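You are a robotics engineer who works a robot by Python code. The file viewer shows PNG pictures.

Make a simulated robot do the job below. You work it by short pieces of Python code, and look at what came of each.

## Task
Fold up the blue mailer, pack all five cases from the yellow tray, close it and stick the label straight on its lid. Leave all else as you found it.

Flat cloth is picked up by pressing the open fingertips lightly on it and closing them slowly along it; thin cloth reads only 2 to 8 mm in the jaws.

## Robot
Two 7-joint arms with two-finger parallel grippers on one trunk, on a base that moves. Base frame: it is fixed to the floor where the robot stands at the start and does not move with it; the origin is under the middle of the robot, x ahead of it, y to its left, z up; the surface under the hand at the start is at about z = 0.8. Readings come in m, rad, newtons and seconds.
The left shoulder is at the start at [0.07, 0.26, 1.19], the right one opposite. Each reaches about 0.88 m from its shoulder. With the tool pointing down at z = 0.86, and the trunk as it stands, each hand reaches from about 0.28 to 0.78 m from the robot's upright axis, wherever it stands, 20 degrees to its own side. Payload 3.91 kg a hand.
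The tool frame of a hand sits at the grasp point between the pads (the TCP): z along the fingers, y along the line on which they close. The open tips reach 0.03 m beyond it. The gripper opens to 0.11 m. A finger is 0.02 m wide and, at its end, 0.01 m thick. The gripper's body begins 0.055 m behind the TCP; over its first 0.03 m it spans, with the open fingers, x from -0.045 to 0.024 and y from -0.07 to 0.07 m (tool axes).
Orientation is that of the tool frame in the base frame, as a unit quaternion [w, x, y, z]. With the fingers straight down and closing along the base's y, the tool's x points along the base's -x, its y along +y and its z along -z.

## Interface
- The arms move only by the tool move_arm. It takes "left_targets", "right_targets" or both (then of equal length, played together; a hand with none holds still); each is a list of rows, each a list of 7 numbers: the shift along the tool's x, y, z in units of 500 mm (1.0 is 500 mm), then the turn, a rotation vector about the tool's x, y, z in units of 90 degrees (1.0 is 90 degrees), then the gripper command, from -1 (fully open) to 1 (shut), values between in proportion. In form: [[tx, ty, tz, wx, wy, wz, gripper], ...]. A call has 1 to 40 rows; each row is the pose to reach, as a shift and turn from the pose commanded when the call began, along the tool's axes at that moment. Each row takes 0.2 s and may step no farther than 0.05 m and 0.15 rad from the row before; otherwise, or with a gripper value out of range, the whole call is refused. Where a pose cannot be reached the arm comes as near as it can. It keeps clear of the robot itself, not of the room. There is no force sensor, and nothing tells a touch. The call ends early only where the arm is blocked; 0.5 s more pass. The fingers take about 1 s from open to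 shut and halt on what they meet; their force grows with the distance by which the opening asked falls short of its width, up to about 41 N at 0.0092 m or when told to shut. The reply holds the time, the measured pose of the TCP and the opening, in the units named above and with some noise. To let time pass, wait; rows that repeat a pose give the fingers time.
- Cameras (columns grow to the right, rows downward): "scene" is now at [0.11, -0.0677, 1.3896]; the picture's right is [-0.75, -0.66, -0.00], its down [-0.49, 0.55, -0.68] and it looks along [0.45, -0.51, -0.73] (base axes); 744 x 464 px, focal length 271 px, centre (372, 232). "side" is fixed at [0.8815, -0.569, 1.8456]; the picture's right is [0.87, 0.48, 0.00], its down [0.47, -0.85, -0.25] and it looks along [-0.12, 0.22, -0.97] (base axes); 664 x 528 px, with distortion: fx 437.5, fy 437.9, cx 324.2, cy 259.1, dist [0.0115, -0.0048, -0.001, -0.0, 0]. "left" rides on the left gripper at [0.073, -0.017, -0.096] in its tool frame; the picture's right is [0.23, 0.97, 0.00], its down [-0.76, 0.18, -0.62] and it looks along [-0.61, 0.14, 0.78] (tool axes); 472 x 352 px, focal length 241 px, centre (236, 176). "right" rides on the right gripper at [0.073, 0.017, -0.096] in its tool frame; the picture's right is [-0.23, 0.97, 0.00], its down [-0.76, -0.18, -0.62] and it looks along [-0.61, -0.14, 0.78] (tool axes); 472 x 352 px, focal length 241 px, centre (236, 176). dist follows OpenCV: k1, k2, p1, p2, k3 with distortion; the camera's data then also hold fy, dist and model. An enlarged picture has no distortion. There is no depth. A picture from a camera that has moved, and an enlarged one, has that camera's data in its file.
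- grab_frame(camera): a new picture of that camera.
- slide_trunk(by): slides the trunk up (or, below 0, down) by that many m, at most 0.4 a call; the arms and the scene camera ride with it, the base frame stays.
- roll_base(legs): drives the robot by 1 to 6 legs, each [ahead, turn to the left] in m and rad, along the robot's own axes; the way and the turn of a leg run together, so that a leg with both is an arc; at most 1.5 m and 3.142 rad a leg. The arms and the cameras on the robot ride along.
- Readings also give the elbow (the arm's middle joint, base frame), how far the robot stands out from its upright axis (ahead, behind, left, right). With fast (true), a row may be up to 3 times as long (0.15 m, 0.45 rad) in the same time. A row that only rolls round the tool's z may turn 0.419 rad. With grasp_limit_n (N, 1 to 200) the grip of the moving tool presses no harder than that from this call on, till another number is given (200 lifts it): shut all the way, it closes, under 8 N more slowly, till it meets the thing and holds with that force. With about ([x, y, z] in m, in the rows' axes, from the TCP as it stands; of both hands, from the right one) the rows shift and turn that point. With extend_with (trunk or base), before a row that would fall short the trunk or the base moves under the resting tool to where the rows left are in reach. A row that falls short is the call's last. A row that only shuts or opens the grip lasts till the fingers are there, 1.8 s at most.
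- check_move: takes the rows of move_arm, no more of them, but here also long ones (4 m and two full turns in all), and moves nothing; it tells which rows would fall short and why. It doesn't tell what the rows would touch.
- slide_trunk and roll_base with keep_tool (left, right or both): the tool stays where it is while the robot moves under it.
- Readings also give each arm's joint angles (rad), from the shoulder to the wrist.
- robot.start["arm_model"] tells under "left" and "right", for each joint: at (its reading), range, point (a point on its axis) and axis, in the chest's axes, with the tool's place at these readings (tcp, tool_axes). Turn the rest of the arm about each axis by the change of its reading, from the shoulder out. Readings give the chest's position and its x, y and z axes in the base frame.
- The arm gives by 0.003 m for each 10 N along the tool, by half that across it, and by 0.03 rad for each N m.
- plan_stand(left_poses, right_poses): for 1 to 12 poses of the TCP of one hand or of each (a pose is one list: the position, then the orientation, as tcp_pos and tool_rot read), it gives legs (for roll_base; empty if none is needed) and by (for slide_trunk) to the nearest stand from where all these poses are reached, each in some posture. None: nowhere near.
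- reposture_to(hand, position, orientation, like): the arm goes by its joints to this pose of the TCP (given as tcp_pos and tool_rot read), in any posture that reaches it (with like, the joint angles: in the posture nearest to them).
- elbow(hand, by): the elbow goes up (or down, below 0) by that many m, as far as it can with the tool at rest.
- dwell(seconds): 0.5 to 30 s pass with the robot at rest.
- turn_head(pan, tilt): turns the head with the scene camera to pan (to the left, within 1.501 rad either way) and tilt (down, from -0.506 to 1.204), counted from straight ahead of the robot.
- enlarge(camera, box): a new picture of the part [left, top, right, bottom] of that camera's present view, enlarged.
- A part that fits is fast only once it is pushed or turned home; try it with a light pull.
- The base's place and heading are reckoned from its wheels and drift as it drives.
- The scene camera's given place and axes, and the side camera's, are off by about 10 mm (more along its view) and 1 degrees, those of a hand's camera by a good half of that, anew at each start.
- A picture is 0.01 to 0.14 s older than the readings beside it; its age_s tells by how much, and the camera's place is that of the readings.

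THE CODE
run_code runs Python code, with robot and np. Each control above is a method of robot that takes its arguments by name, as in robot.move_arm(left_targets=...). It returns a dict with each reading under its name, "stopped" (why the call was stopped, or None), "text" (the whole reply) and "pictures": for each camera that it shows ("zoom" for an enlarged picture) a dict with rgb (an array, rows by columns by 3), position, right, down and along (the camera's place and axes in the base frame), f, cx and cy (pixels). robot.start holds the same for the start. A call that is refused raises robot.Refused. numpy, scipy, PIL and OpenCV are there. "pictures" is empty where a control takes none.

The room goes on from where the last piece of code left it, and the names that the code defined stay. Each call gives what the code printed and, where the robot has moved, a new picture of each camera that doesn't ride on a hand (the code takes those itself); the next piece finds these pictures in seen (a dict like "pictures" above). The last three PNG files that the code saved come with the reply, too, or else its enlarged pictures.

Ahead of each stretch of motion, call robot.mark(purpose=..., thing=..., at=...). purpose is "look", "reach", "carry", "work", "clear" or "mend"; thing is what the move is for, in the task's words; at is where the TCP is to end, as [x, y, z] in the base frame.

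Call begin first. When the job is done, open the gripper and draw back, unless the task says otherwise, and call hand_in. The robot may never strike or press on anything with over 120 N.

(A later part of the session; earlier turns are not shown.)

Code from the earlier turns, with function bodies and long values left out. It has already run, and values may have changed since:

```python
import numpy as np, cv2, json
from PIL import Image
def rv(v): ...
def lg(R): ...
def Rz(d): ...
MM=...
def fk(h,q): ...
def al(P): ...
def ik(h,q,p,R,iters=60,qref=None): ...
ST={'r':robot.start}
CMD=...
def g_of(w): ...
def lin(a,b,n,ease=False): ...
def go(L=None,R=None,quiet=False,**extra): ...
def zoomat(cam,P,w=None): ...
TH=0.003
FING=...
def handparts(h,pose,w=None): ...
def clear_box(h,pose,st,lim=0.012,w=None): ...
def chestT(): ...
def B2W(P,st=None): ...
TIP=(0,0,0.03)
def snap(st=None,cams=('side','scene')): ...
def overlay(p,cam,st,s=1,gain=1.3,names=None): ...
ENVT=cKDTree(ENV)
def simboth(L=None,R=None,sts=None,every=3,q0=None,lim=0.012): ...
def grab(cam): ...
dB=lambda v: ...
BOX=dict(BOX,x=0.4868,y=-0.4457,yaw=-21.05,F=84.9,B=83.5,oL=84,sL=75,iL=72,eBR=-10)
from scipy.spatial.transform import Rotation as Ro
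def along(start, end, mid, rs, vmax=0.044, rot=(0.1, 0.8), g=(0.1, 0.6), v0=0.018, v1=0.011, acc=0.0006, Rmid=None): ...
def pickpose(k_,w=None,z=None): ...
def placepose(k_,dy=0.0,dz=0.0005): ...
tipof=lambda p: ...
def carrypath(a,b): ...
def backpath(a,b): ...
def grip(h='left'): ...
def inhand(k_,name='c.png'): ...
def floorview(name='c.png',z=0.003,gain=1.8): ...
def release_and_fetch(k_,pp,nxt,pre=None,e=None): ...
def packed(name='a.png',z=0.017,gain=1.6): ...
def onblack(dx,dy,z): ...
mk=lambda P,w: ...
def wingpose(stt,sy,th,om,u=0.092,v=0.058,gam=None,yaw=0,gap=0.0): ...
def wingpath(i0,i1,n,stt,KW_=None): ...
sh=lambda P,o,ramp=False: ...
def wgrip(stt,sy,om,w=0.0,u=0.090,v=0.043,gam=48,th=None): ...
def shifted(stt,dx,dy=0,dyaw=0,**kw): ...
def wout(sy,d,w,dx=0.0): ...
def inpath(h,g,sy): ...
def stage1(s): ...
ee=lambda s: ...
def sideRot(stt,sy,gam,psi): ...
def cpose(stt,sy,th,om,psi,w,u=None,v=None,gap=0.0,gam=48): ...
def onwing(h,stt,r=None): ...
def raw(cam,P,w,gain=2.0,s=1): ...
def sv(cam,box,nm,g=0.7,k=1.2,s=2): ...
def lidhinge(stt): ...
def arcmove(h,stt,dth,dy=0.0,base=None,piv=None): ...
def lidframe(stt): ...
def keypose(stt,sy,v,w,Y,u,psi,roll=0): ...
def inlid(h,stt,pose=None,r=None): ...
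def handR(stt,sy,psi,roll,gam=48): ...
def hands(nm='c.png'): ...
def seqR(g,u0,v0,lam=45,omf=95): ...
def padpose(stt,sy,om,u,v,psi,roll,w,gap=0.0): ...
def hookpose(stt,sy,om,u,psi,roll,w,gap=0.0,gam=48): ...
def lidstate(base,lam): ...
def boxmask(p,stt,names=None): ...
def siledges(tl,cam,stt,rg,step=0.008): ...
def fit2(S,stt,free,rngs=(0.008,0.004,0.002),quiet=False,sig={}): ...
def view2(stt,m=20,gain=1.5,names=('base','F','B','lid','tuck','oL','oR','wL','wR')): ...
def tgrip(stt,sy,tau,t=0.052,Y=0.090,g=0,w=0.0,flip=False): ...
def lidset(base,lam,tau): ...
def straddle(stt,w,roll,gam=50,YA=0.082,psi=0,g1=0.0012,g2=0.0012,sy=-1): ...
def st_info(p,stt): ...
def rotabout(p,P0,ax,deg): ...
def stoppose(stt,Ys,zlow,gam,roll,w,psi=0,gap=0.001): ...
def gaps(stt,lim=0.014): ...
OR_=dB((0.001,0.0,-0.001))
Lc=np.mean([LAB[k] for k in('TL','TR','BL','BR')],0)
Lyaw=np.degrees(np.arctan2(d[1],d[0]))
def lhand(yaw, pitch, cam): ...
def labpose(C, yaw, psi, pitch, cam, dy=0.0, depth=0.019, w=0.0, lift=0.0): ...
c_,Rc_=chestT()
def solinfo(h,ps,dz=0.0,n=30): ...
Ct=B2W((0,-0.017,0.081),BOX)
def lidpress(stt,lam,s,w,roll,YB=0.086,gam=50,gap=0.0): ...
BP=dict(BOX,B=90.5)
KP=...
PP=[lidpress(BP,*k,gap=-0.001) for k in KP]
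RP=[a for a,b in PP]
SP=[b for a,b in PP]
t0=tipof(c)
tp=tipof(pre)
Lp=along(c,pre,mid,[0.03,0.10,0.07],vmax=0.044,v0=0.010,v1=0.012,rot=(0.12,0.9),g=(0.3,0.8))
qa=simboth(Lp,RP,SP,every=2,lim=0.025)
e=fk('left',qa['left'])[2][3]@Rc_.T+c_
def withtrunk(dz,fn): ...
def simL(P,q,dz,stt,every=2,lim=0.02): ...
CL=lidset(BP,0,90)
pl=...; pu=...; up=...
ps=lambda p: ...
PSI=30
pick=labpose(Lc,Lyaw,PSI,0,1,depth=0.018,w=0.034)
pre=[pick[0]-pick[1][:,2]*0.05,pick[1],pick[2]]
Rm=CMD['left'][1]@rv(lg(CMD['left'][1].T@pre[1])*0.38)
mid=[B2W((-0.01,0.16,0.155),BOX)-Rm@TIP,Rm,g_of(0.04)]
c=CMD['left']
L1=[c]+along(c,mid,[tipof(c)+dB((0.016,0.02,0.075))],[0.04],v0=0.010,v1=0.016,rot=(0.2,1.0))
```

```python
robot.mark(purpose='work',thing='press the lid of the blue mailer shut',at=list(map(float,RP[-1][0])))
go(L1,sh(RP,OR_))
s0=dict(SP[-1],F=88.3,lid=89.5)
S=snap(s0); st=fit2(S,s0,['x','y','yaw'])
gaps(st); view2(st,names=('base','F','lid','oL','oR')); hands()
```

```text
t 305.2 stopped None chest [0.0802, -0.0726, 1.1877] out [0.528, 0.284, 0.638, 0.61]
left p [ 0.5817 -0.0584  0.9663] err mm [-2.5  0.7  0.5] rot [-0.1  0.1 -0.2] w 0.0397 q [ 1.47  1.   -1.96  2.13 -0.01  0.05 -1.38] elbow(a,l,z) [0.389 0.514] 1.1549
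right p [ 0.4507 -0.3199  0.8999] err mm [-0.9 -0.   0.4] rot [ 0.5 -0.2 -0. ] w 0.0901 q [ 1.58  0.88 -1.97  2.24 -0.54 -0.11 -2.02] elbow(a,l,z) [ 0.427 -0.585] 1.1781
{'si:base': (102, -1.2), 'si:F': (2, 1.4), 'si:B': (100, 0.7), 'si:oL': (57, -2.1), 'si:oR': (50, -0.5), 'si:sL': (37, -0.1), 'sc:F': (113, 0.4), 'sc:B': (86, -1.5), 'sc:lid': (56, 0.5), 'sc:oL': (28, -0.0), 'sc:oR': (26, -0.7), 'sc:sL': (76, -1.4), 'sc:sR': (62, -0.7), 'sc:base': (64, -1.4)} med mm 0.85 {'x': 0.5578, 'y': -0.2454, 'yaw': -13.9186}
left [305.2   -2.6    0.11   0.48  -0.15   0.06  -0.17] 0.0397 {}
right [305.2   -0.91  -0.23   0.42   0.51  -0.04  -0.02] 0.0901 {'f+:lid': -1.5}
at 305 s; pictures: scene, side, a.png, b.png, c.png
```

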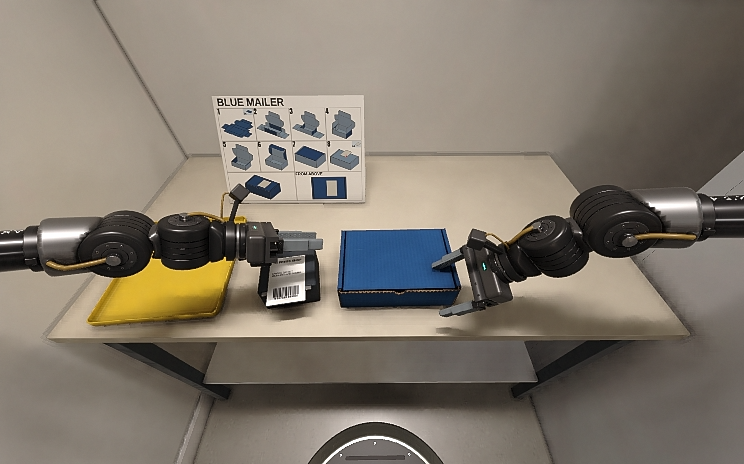

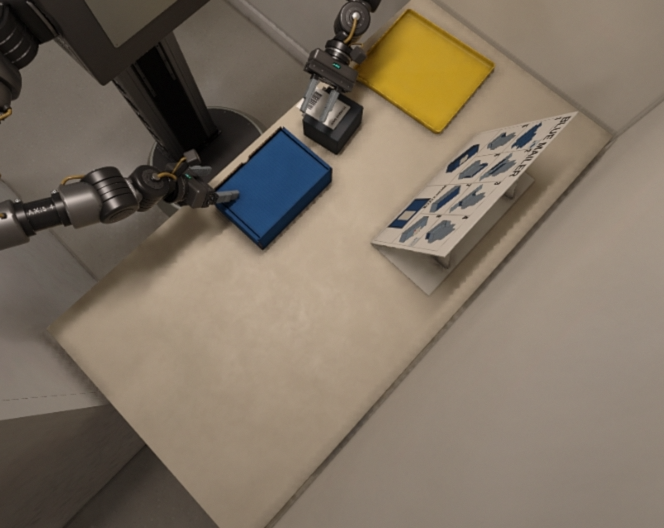

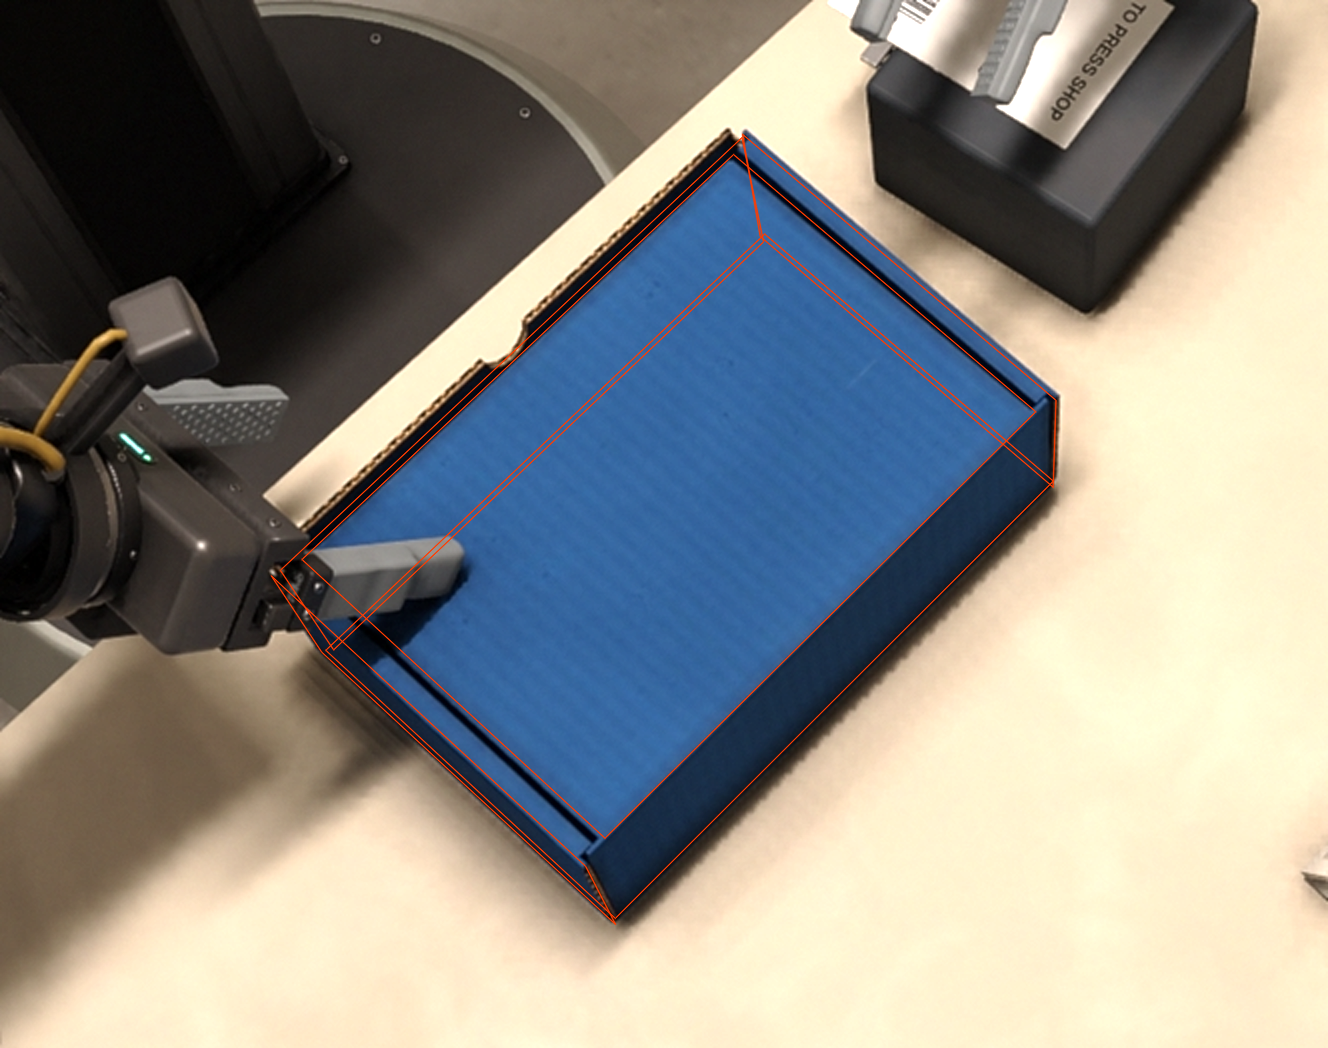

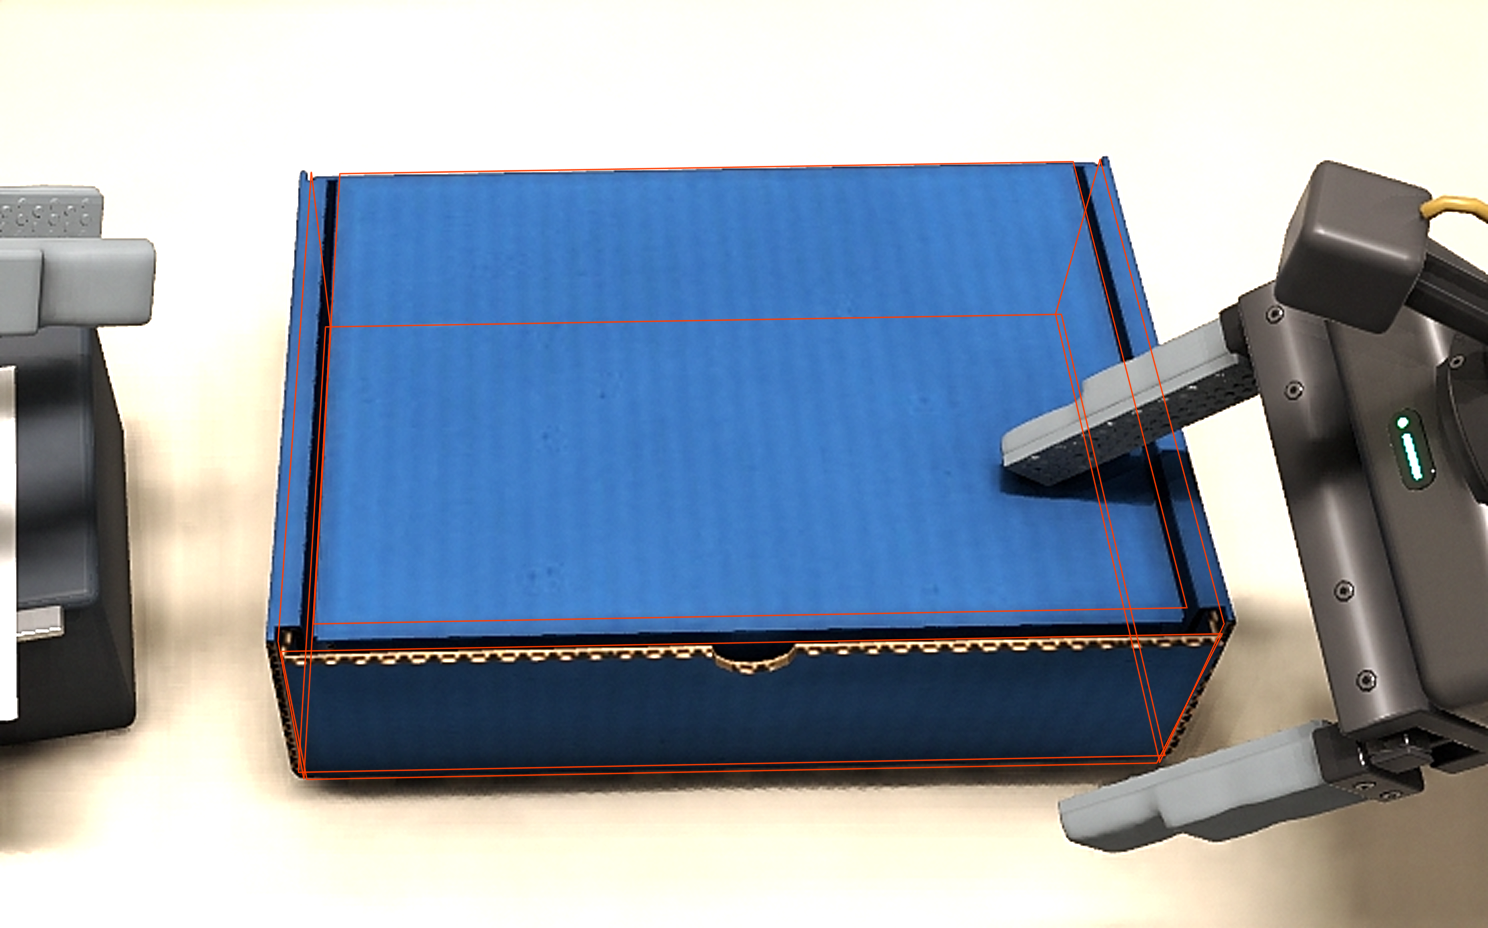

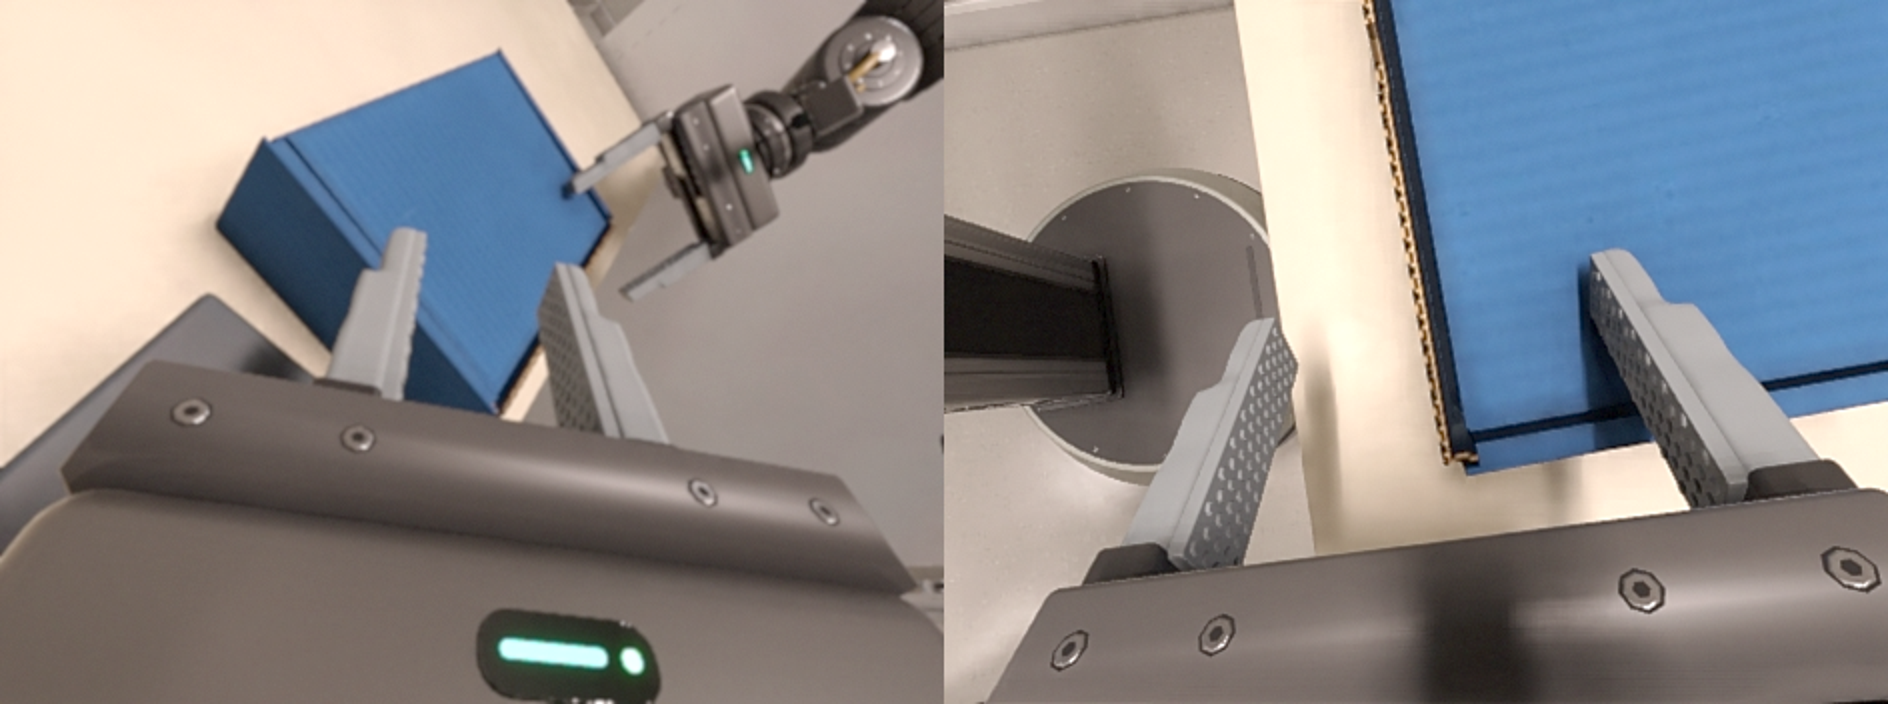

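```python
LSEG=[('lid',np.array([0.3188,-0.10]),np.array([0.3188,0.10])),('F',np.array([-0.159,0.12]),np.array([-0.159,0.016])),('F',np.array([-0.159,-0.016]),np.array([-0.159,-0.12]))]
def frontmeas(stt,nm='a.png'):
    ims=[]
    for cam,P,w in(('side',B2W((-0.08,0.06,0.08),stt),60),('scene',B2W((-0.08,0.06,0.075),stt),66)):
        z=zoomat(cam,P,w); ims.append(overlay(z,cam,stt,1,1.7,['lid','F']))
    H=max(a.shape[0] for a in ims); Image.fromarray(np.hstack([np.pad(a,((0,H-a.shape[0]),(0,0),(0,0))) for a in ims])).save(nm)
BOX.update(dict(st,F=85,B=90.5,lid=90.8,tuck=88)); frontmeas(BOX,'a.png')
c=CMD['right']; up=[c[0]+[0,0,0.012],c[1],c[2]]
robot.mark(purpose='clear',thing='lid of the blue mailer',at=list(map(float,up[0])))
go(None,[[c[0]+[0,0,0.005],c[1],c[2]],up])
S=snap(BOX); st=fit2(S,BOX,['x','y','yaw','F']); frontmeas(st,'b.png'); hands(); gaps(st)
```

```text
t 306.0 stopped None chest [0.0801, -0.0725, 1.1876] out [0.528, 0.284, 0.637, 0.611]
left p [ 0.5818 -0.0585  0.9663] err mm [-2.4  0.6  0.5] rot [-0.1 -0.  -0.1] w 0.0397 q [ 1.47  1.   -1.96  2.13 -0.01  0.06 -1.38] elbow(a,l,z) [0.391 0.513] 1.1518
right p [ 0.4513 -0.3193  0.9114] err mm [-0.3  0.6 -0.1] rot [ 0.4 -0.4 -0.1] w 0.0902 q [ 1.6   0.89 -1.96  2.25 -0.56 -0.1  -2.  ] elbow(a,l,z) [ 0.431 -0.585] 1.1832
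{'si:base': (92, -1.0), 'si:F': (49, -0.1), 'si:B': (98, 0.8), 'si:oL': (58, -1.8), 'si:oR': (53, -0.7), 'si:sL': (37, 0.1), 'sc:F': (121, 0.5), 'sc:B': (84, -1.5), 'sc:lid': (56, 0.6), 'sc:oL': (28, -0.1), 'sc:oR': (24, -0.7), 'sc:sL': (76, -1.3), 'sc:sR': (62, -0.9), 'sc:base': (64, -1.5), 'sc:tuck': (3, -2.5)} med mm 0.86 {'x': 0.558, 'y': -0.2453, 'yaw': -13.7945, 'F': 85.1272}
left [306.    -2.48   0.01   0.48  -0.08  -0.05  -0.08] 0.0397 {}
right [306.    -0.47   0.49  -0.08   0.47  -0.28  -0.1 ] 0.0902 {'f+:lid': 10.2}
at 306 s; pictures: scene, side, a.png, b.png, c.png
```

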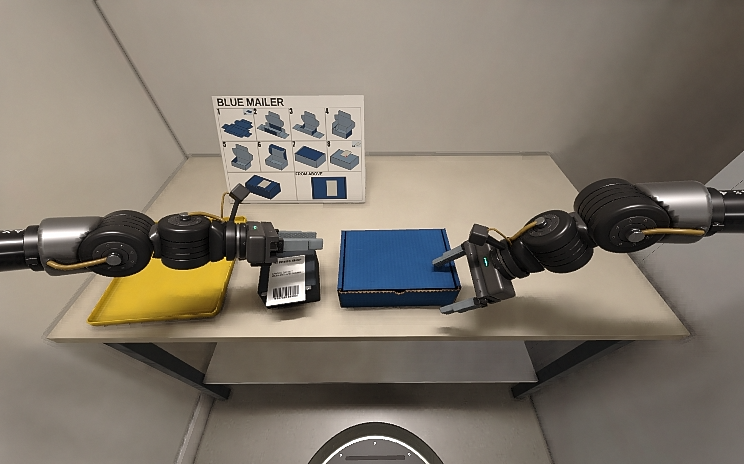

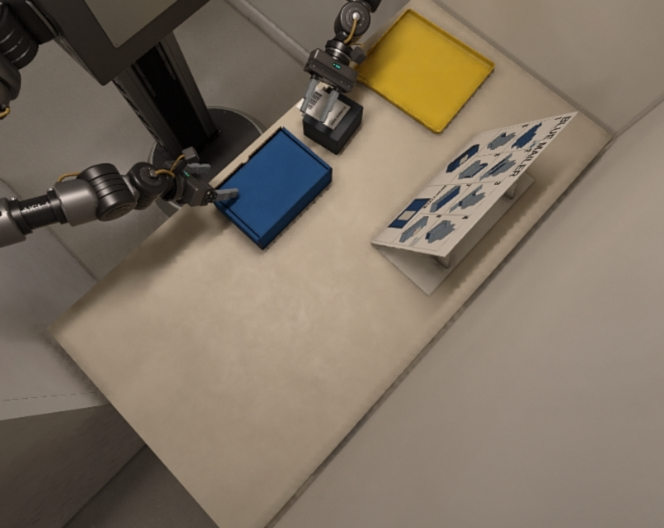

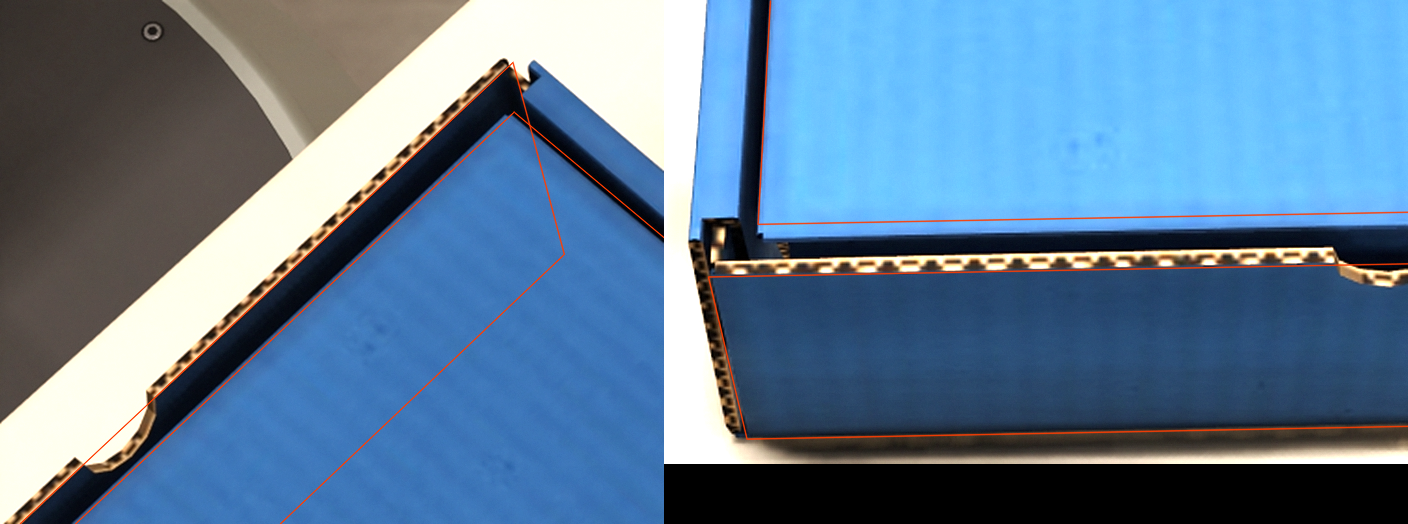

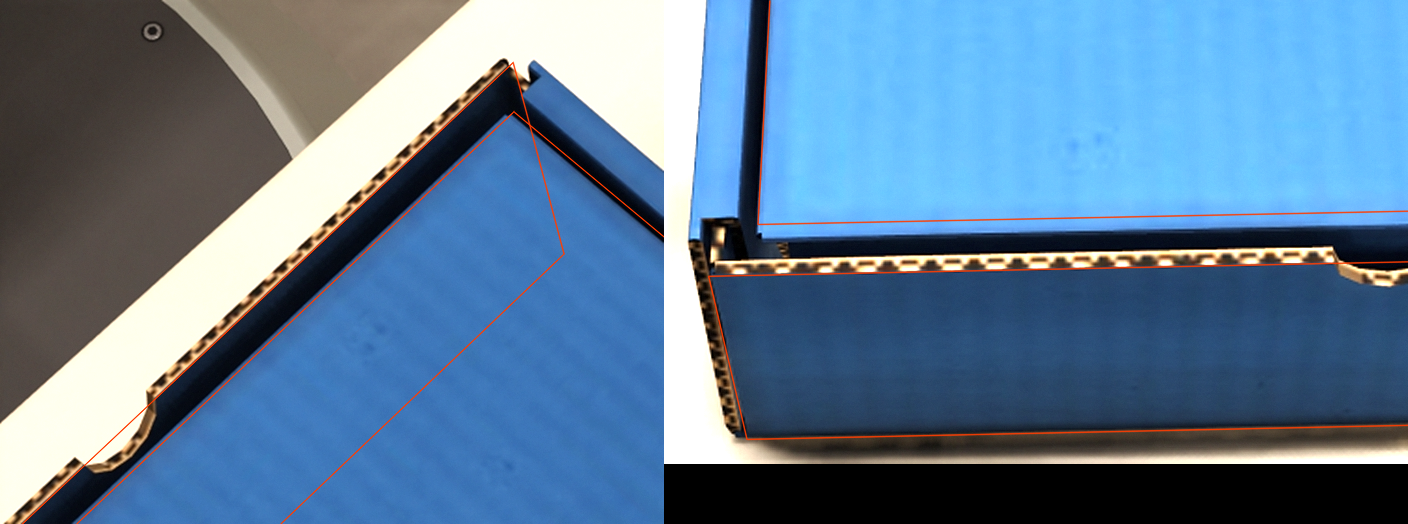

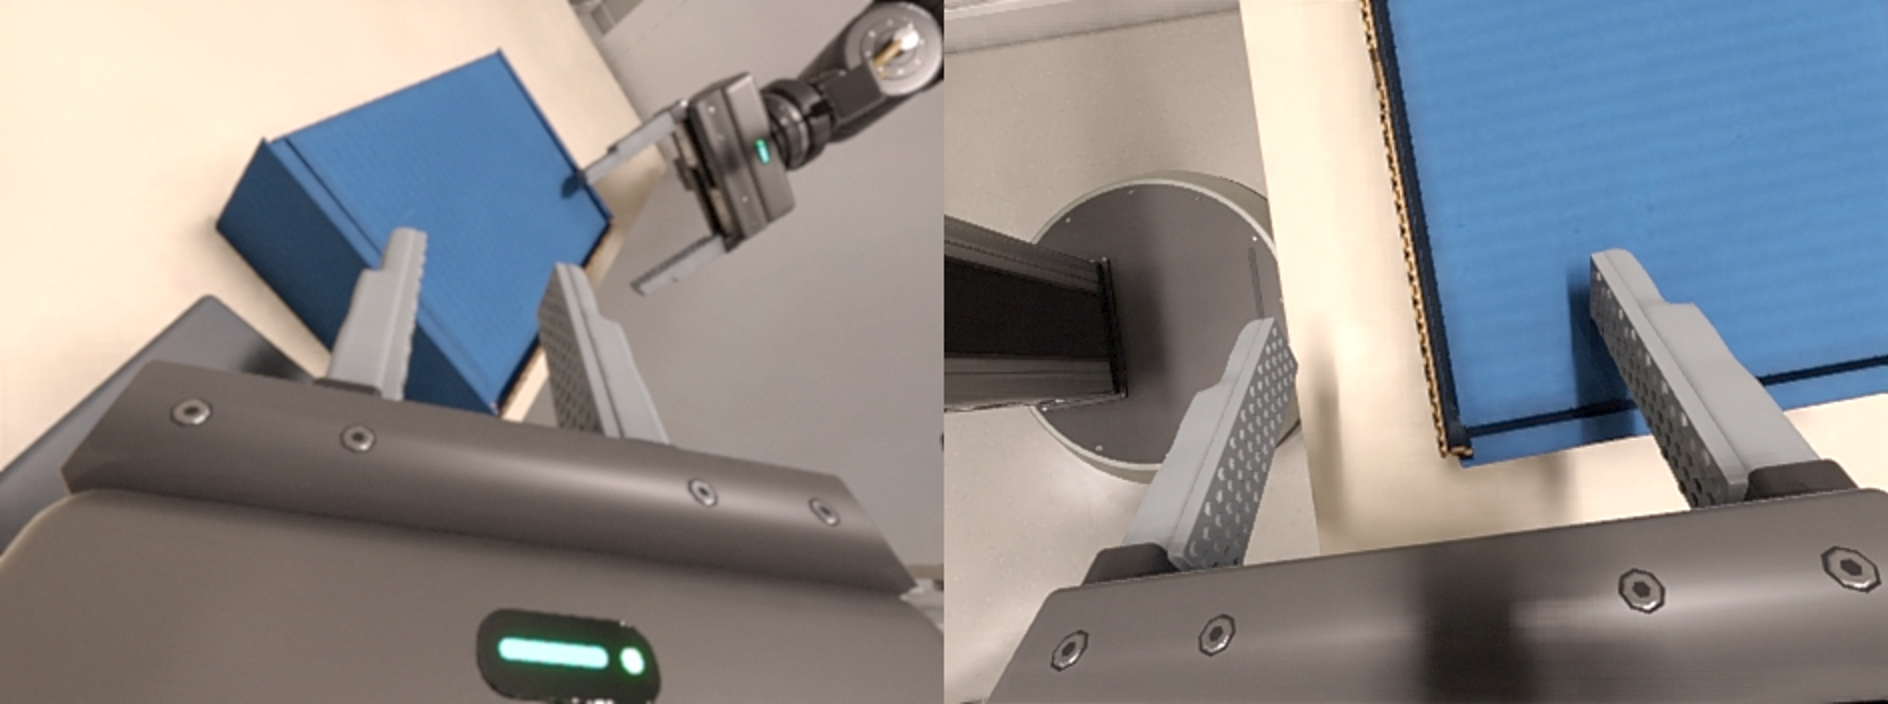

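```python
import inspect
p=grab('side'); Image.fromarray(np.clip((p['rgb']/255.0)**0.8*255*1.1,0,255).astype(np.uint8)).resize((1328,1056),Image.BICUBIC).save('a.png')
p=grab('scene'); Image.fromarray(np.clip((p['rgb']/255.0)**0.8*255*1.1,0,255).astype(np.uint8)).resize((1488,928),Image.BICUBIC).save('b.png')
hands()
print(ST['r']['text'])
```

```text
t: 306.0
left_tcp_pos: [0.5818, -0.0585, 0.9663]
left_tool_rot: [0.485, 0.724, -0.388, 0.3]
left_gripper_width: 0.0397
left_joint angles: [1.47, 0.997, -1.962, 2.128, -0.007, 0.056, -1.379]
left_elbow: [0.5071, 0.399, 1.1518]
right_tcp_pos: [0.4513, -0.3193, 0.9114]
right_tool_rot: [-0.16, 0.72, 0.598, 0.313]
right_gripper_width: 0.0902
right_joint angles: [1.6, 0.89, -1.957, 2.251, -0.555, -0.098, -1.995]
right_elbow: [0.2708, -0.6746, 1.1832]
right joints allow a turn about the tool's z of: [4.887, -0.873]
trunk travel left (down, up): [-0.699, 0.241]
robot x, y, heading: [0.0764, -0.0746, -0.252]
stands out: [0.528, 0.284, 0.637, 0.611]
chest position: [0.0801, -0.0725, 1.1876]
chest axes: [[0.9691, -0.2466, 0.0001], [0.2466, 0.9691, -0.0001], [0.0, 0.0001, 1.0]]
head pan, tilt: [0.0, 0.85]
at 306 s; pictures: a.png, b.png, c.png
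```

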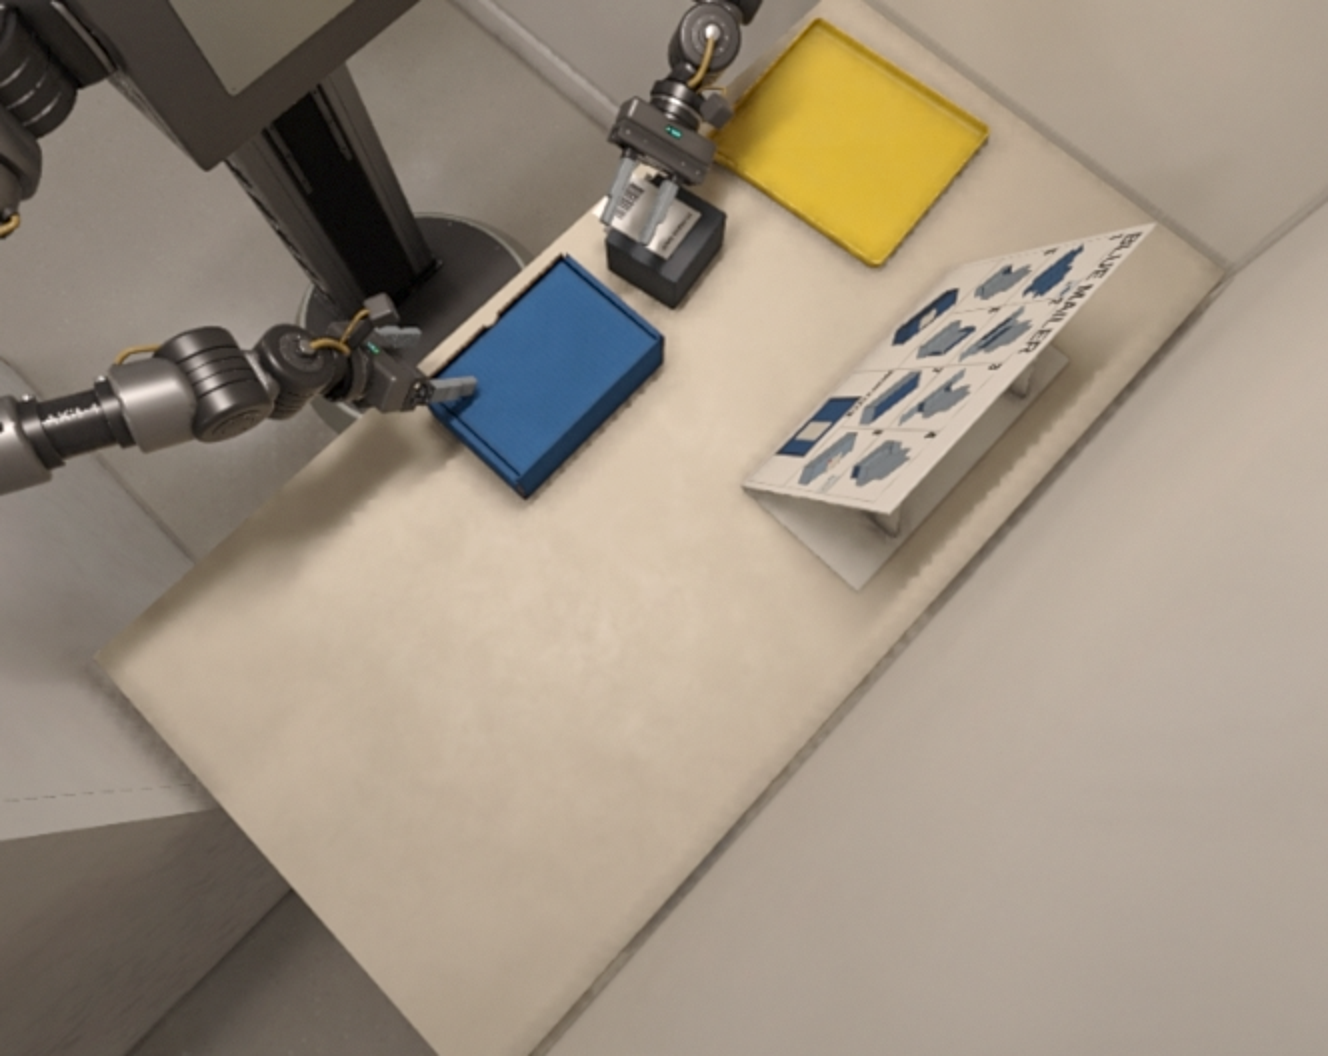

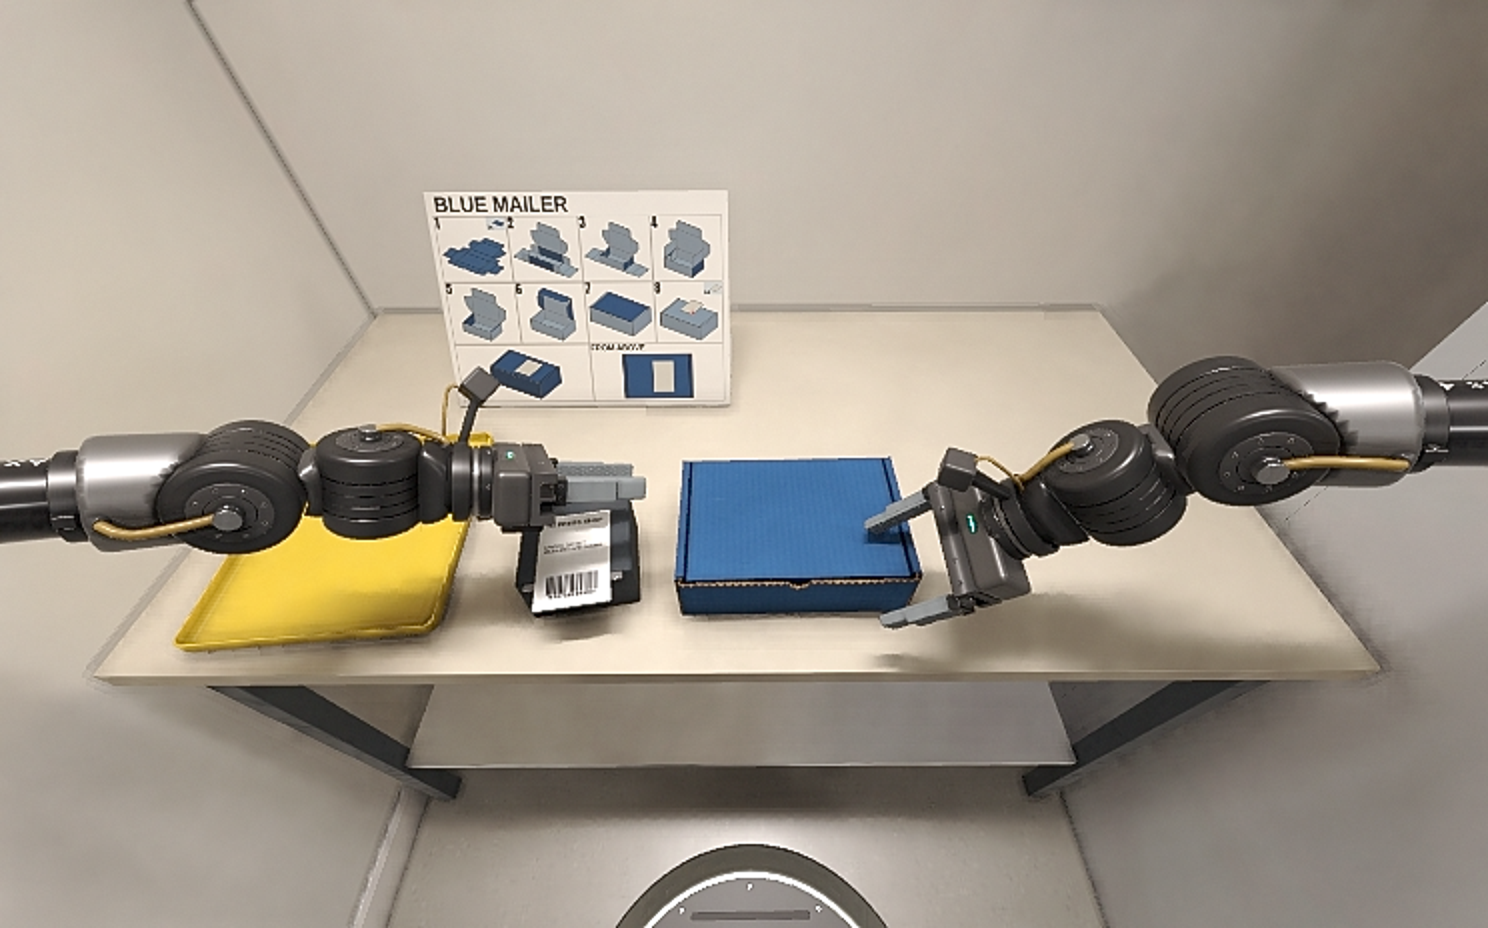

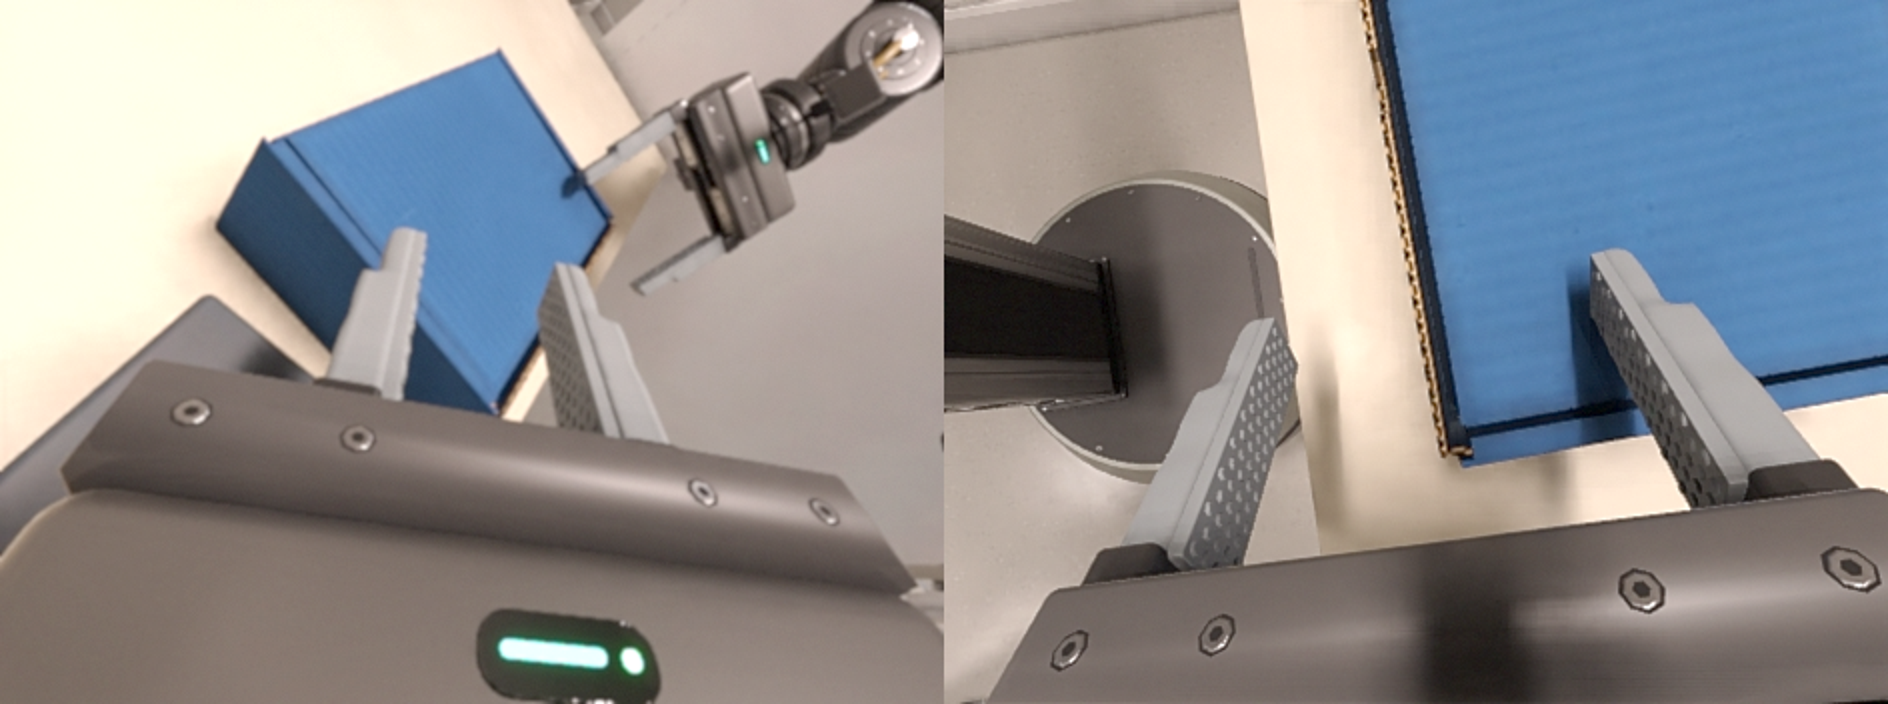

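```python
sv('scene',[250,135,370,210],'a.png',0.9,1.0)
sv('scene',[245,235,365,315],'b.png',0.7,1.1)
sv('scene',[330,225,470,315],'c.png',0.6,1.2)
```

```text
at 306 s; pictures: a.png, b.png, c.png
```

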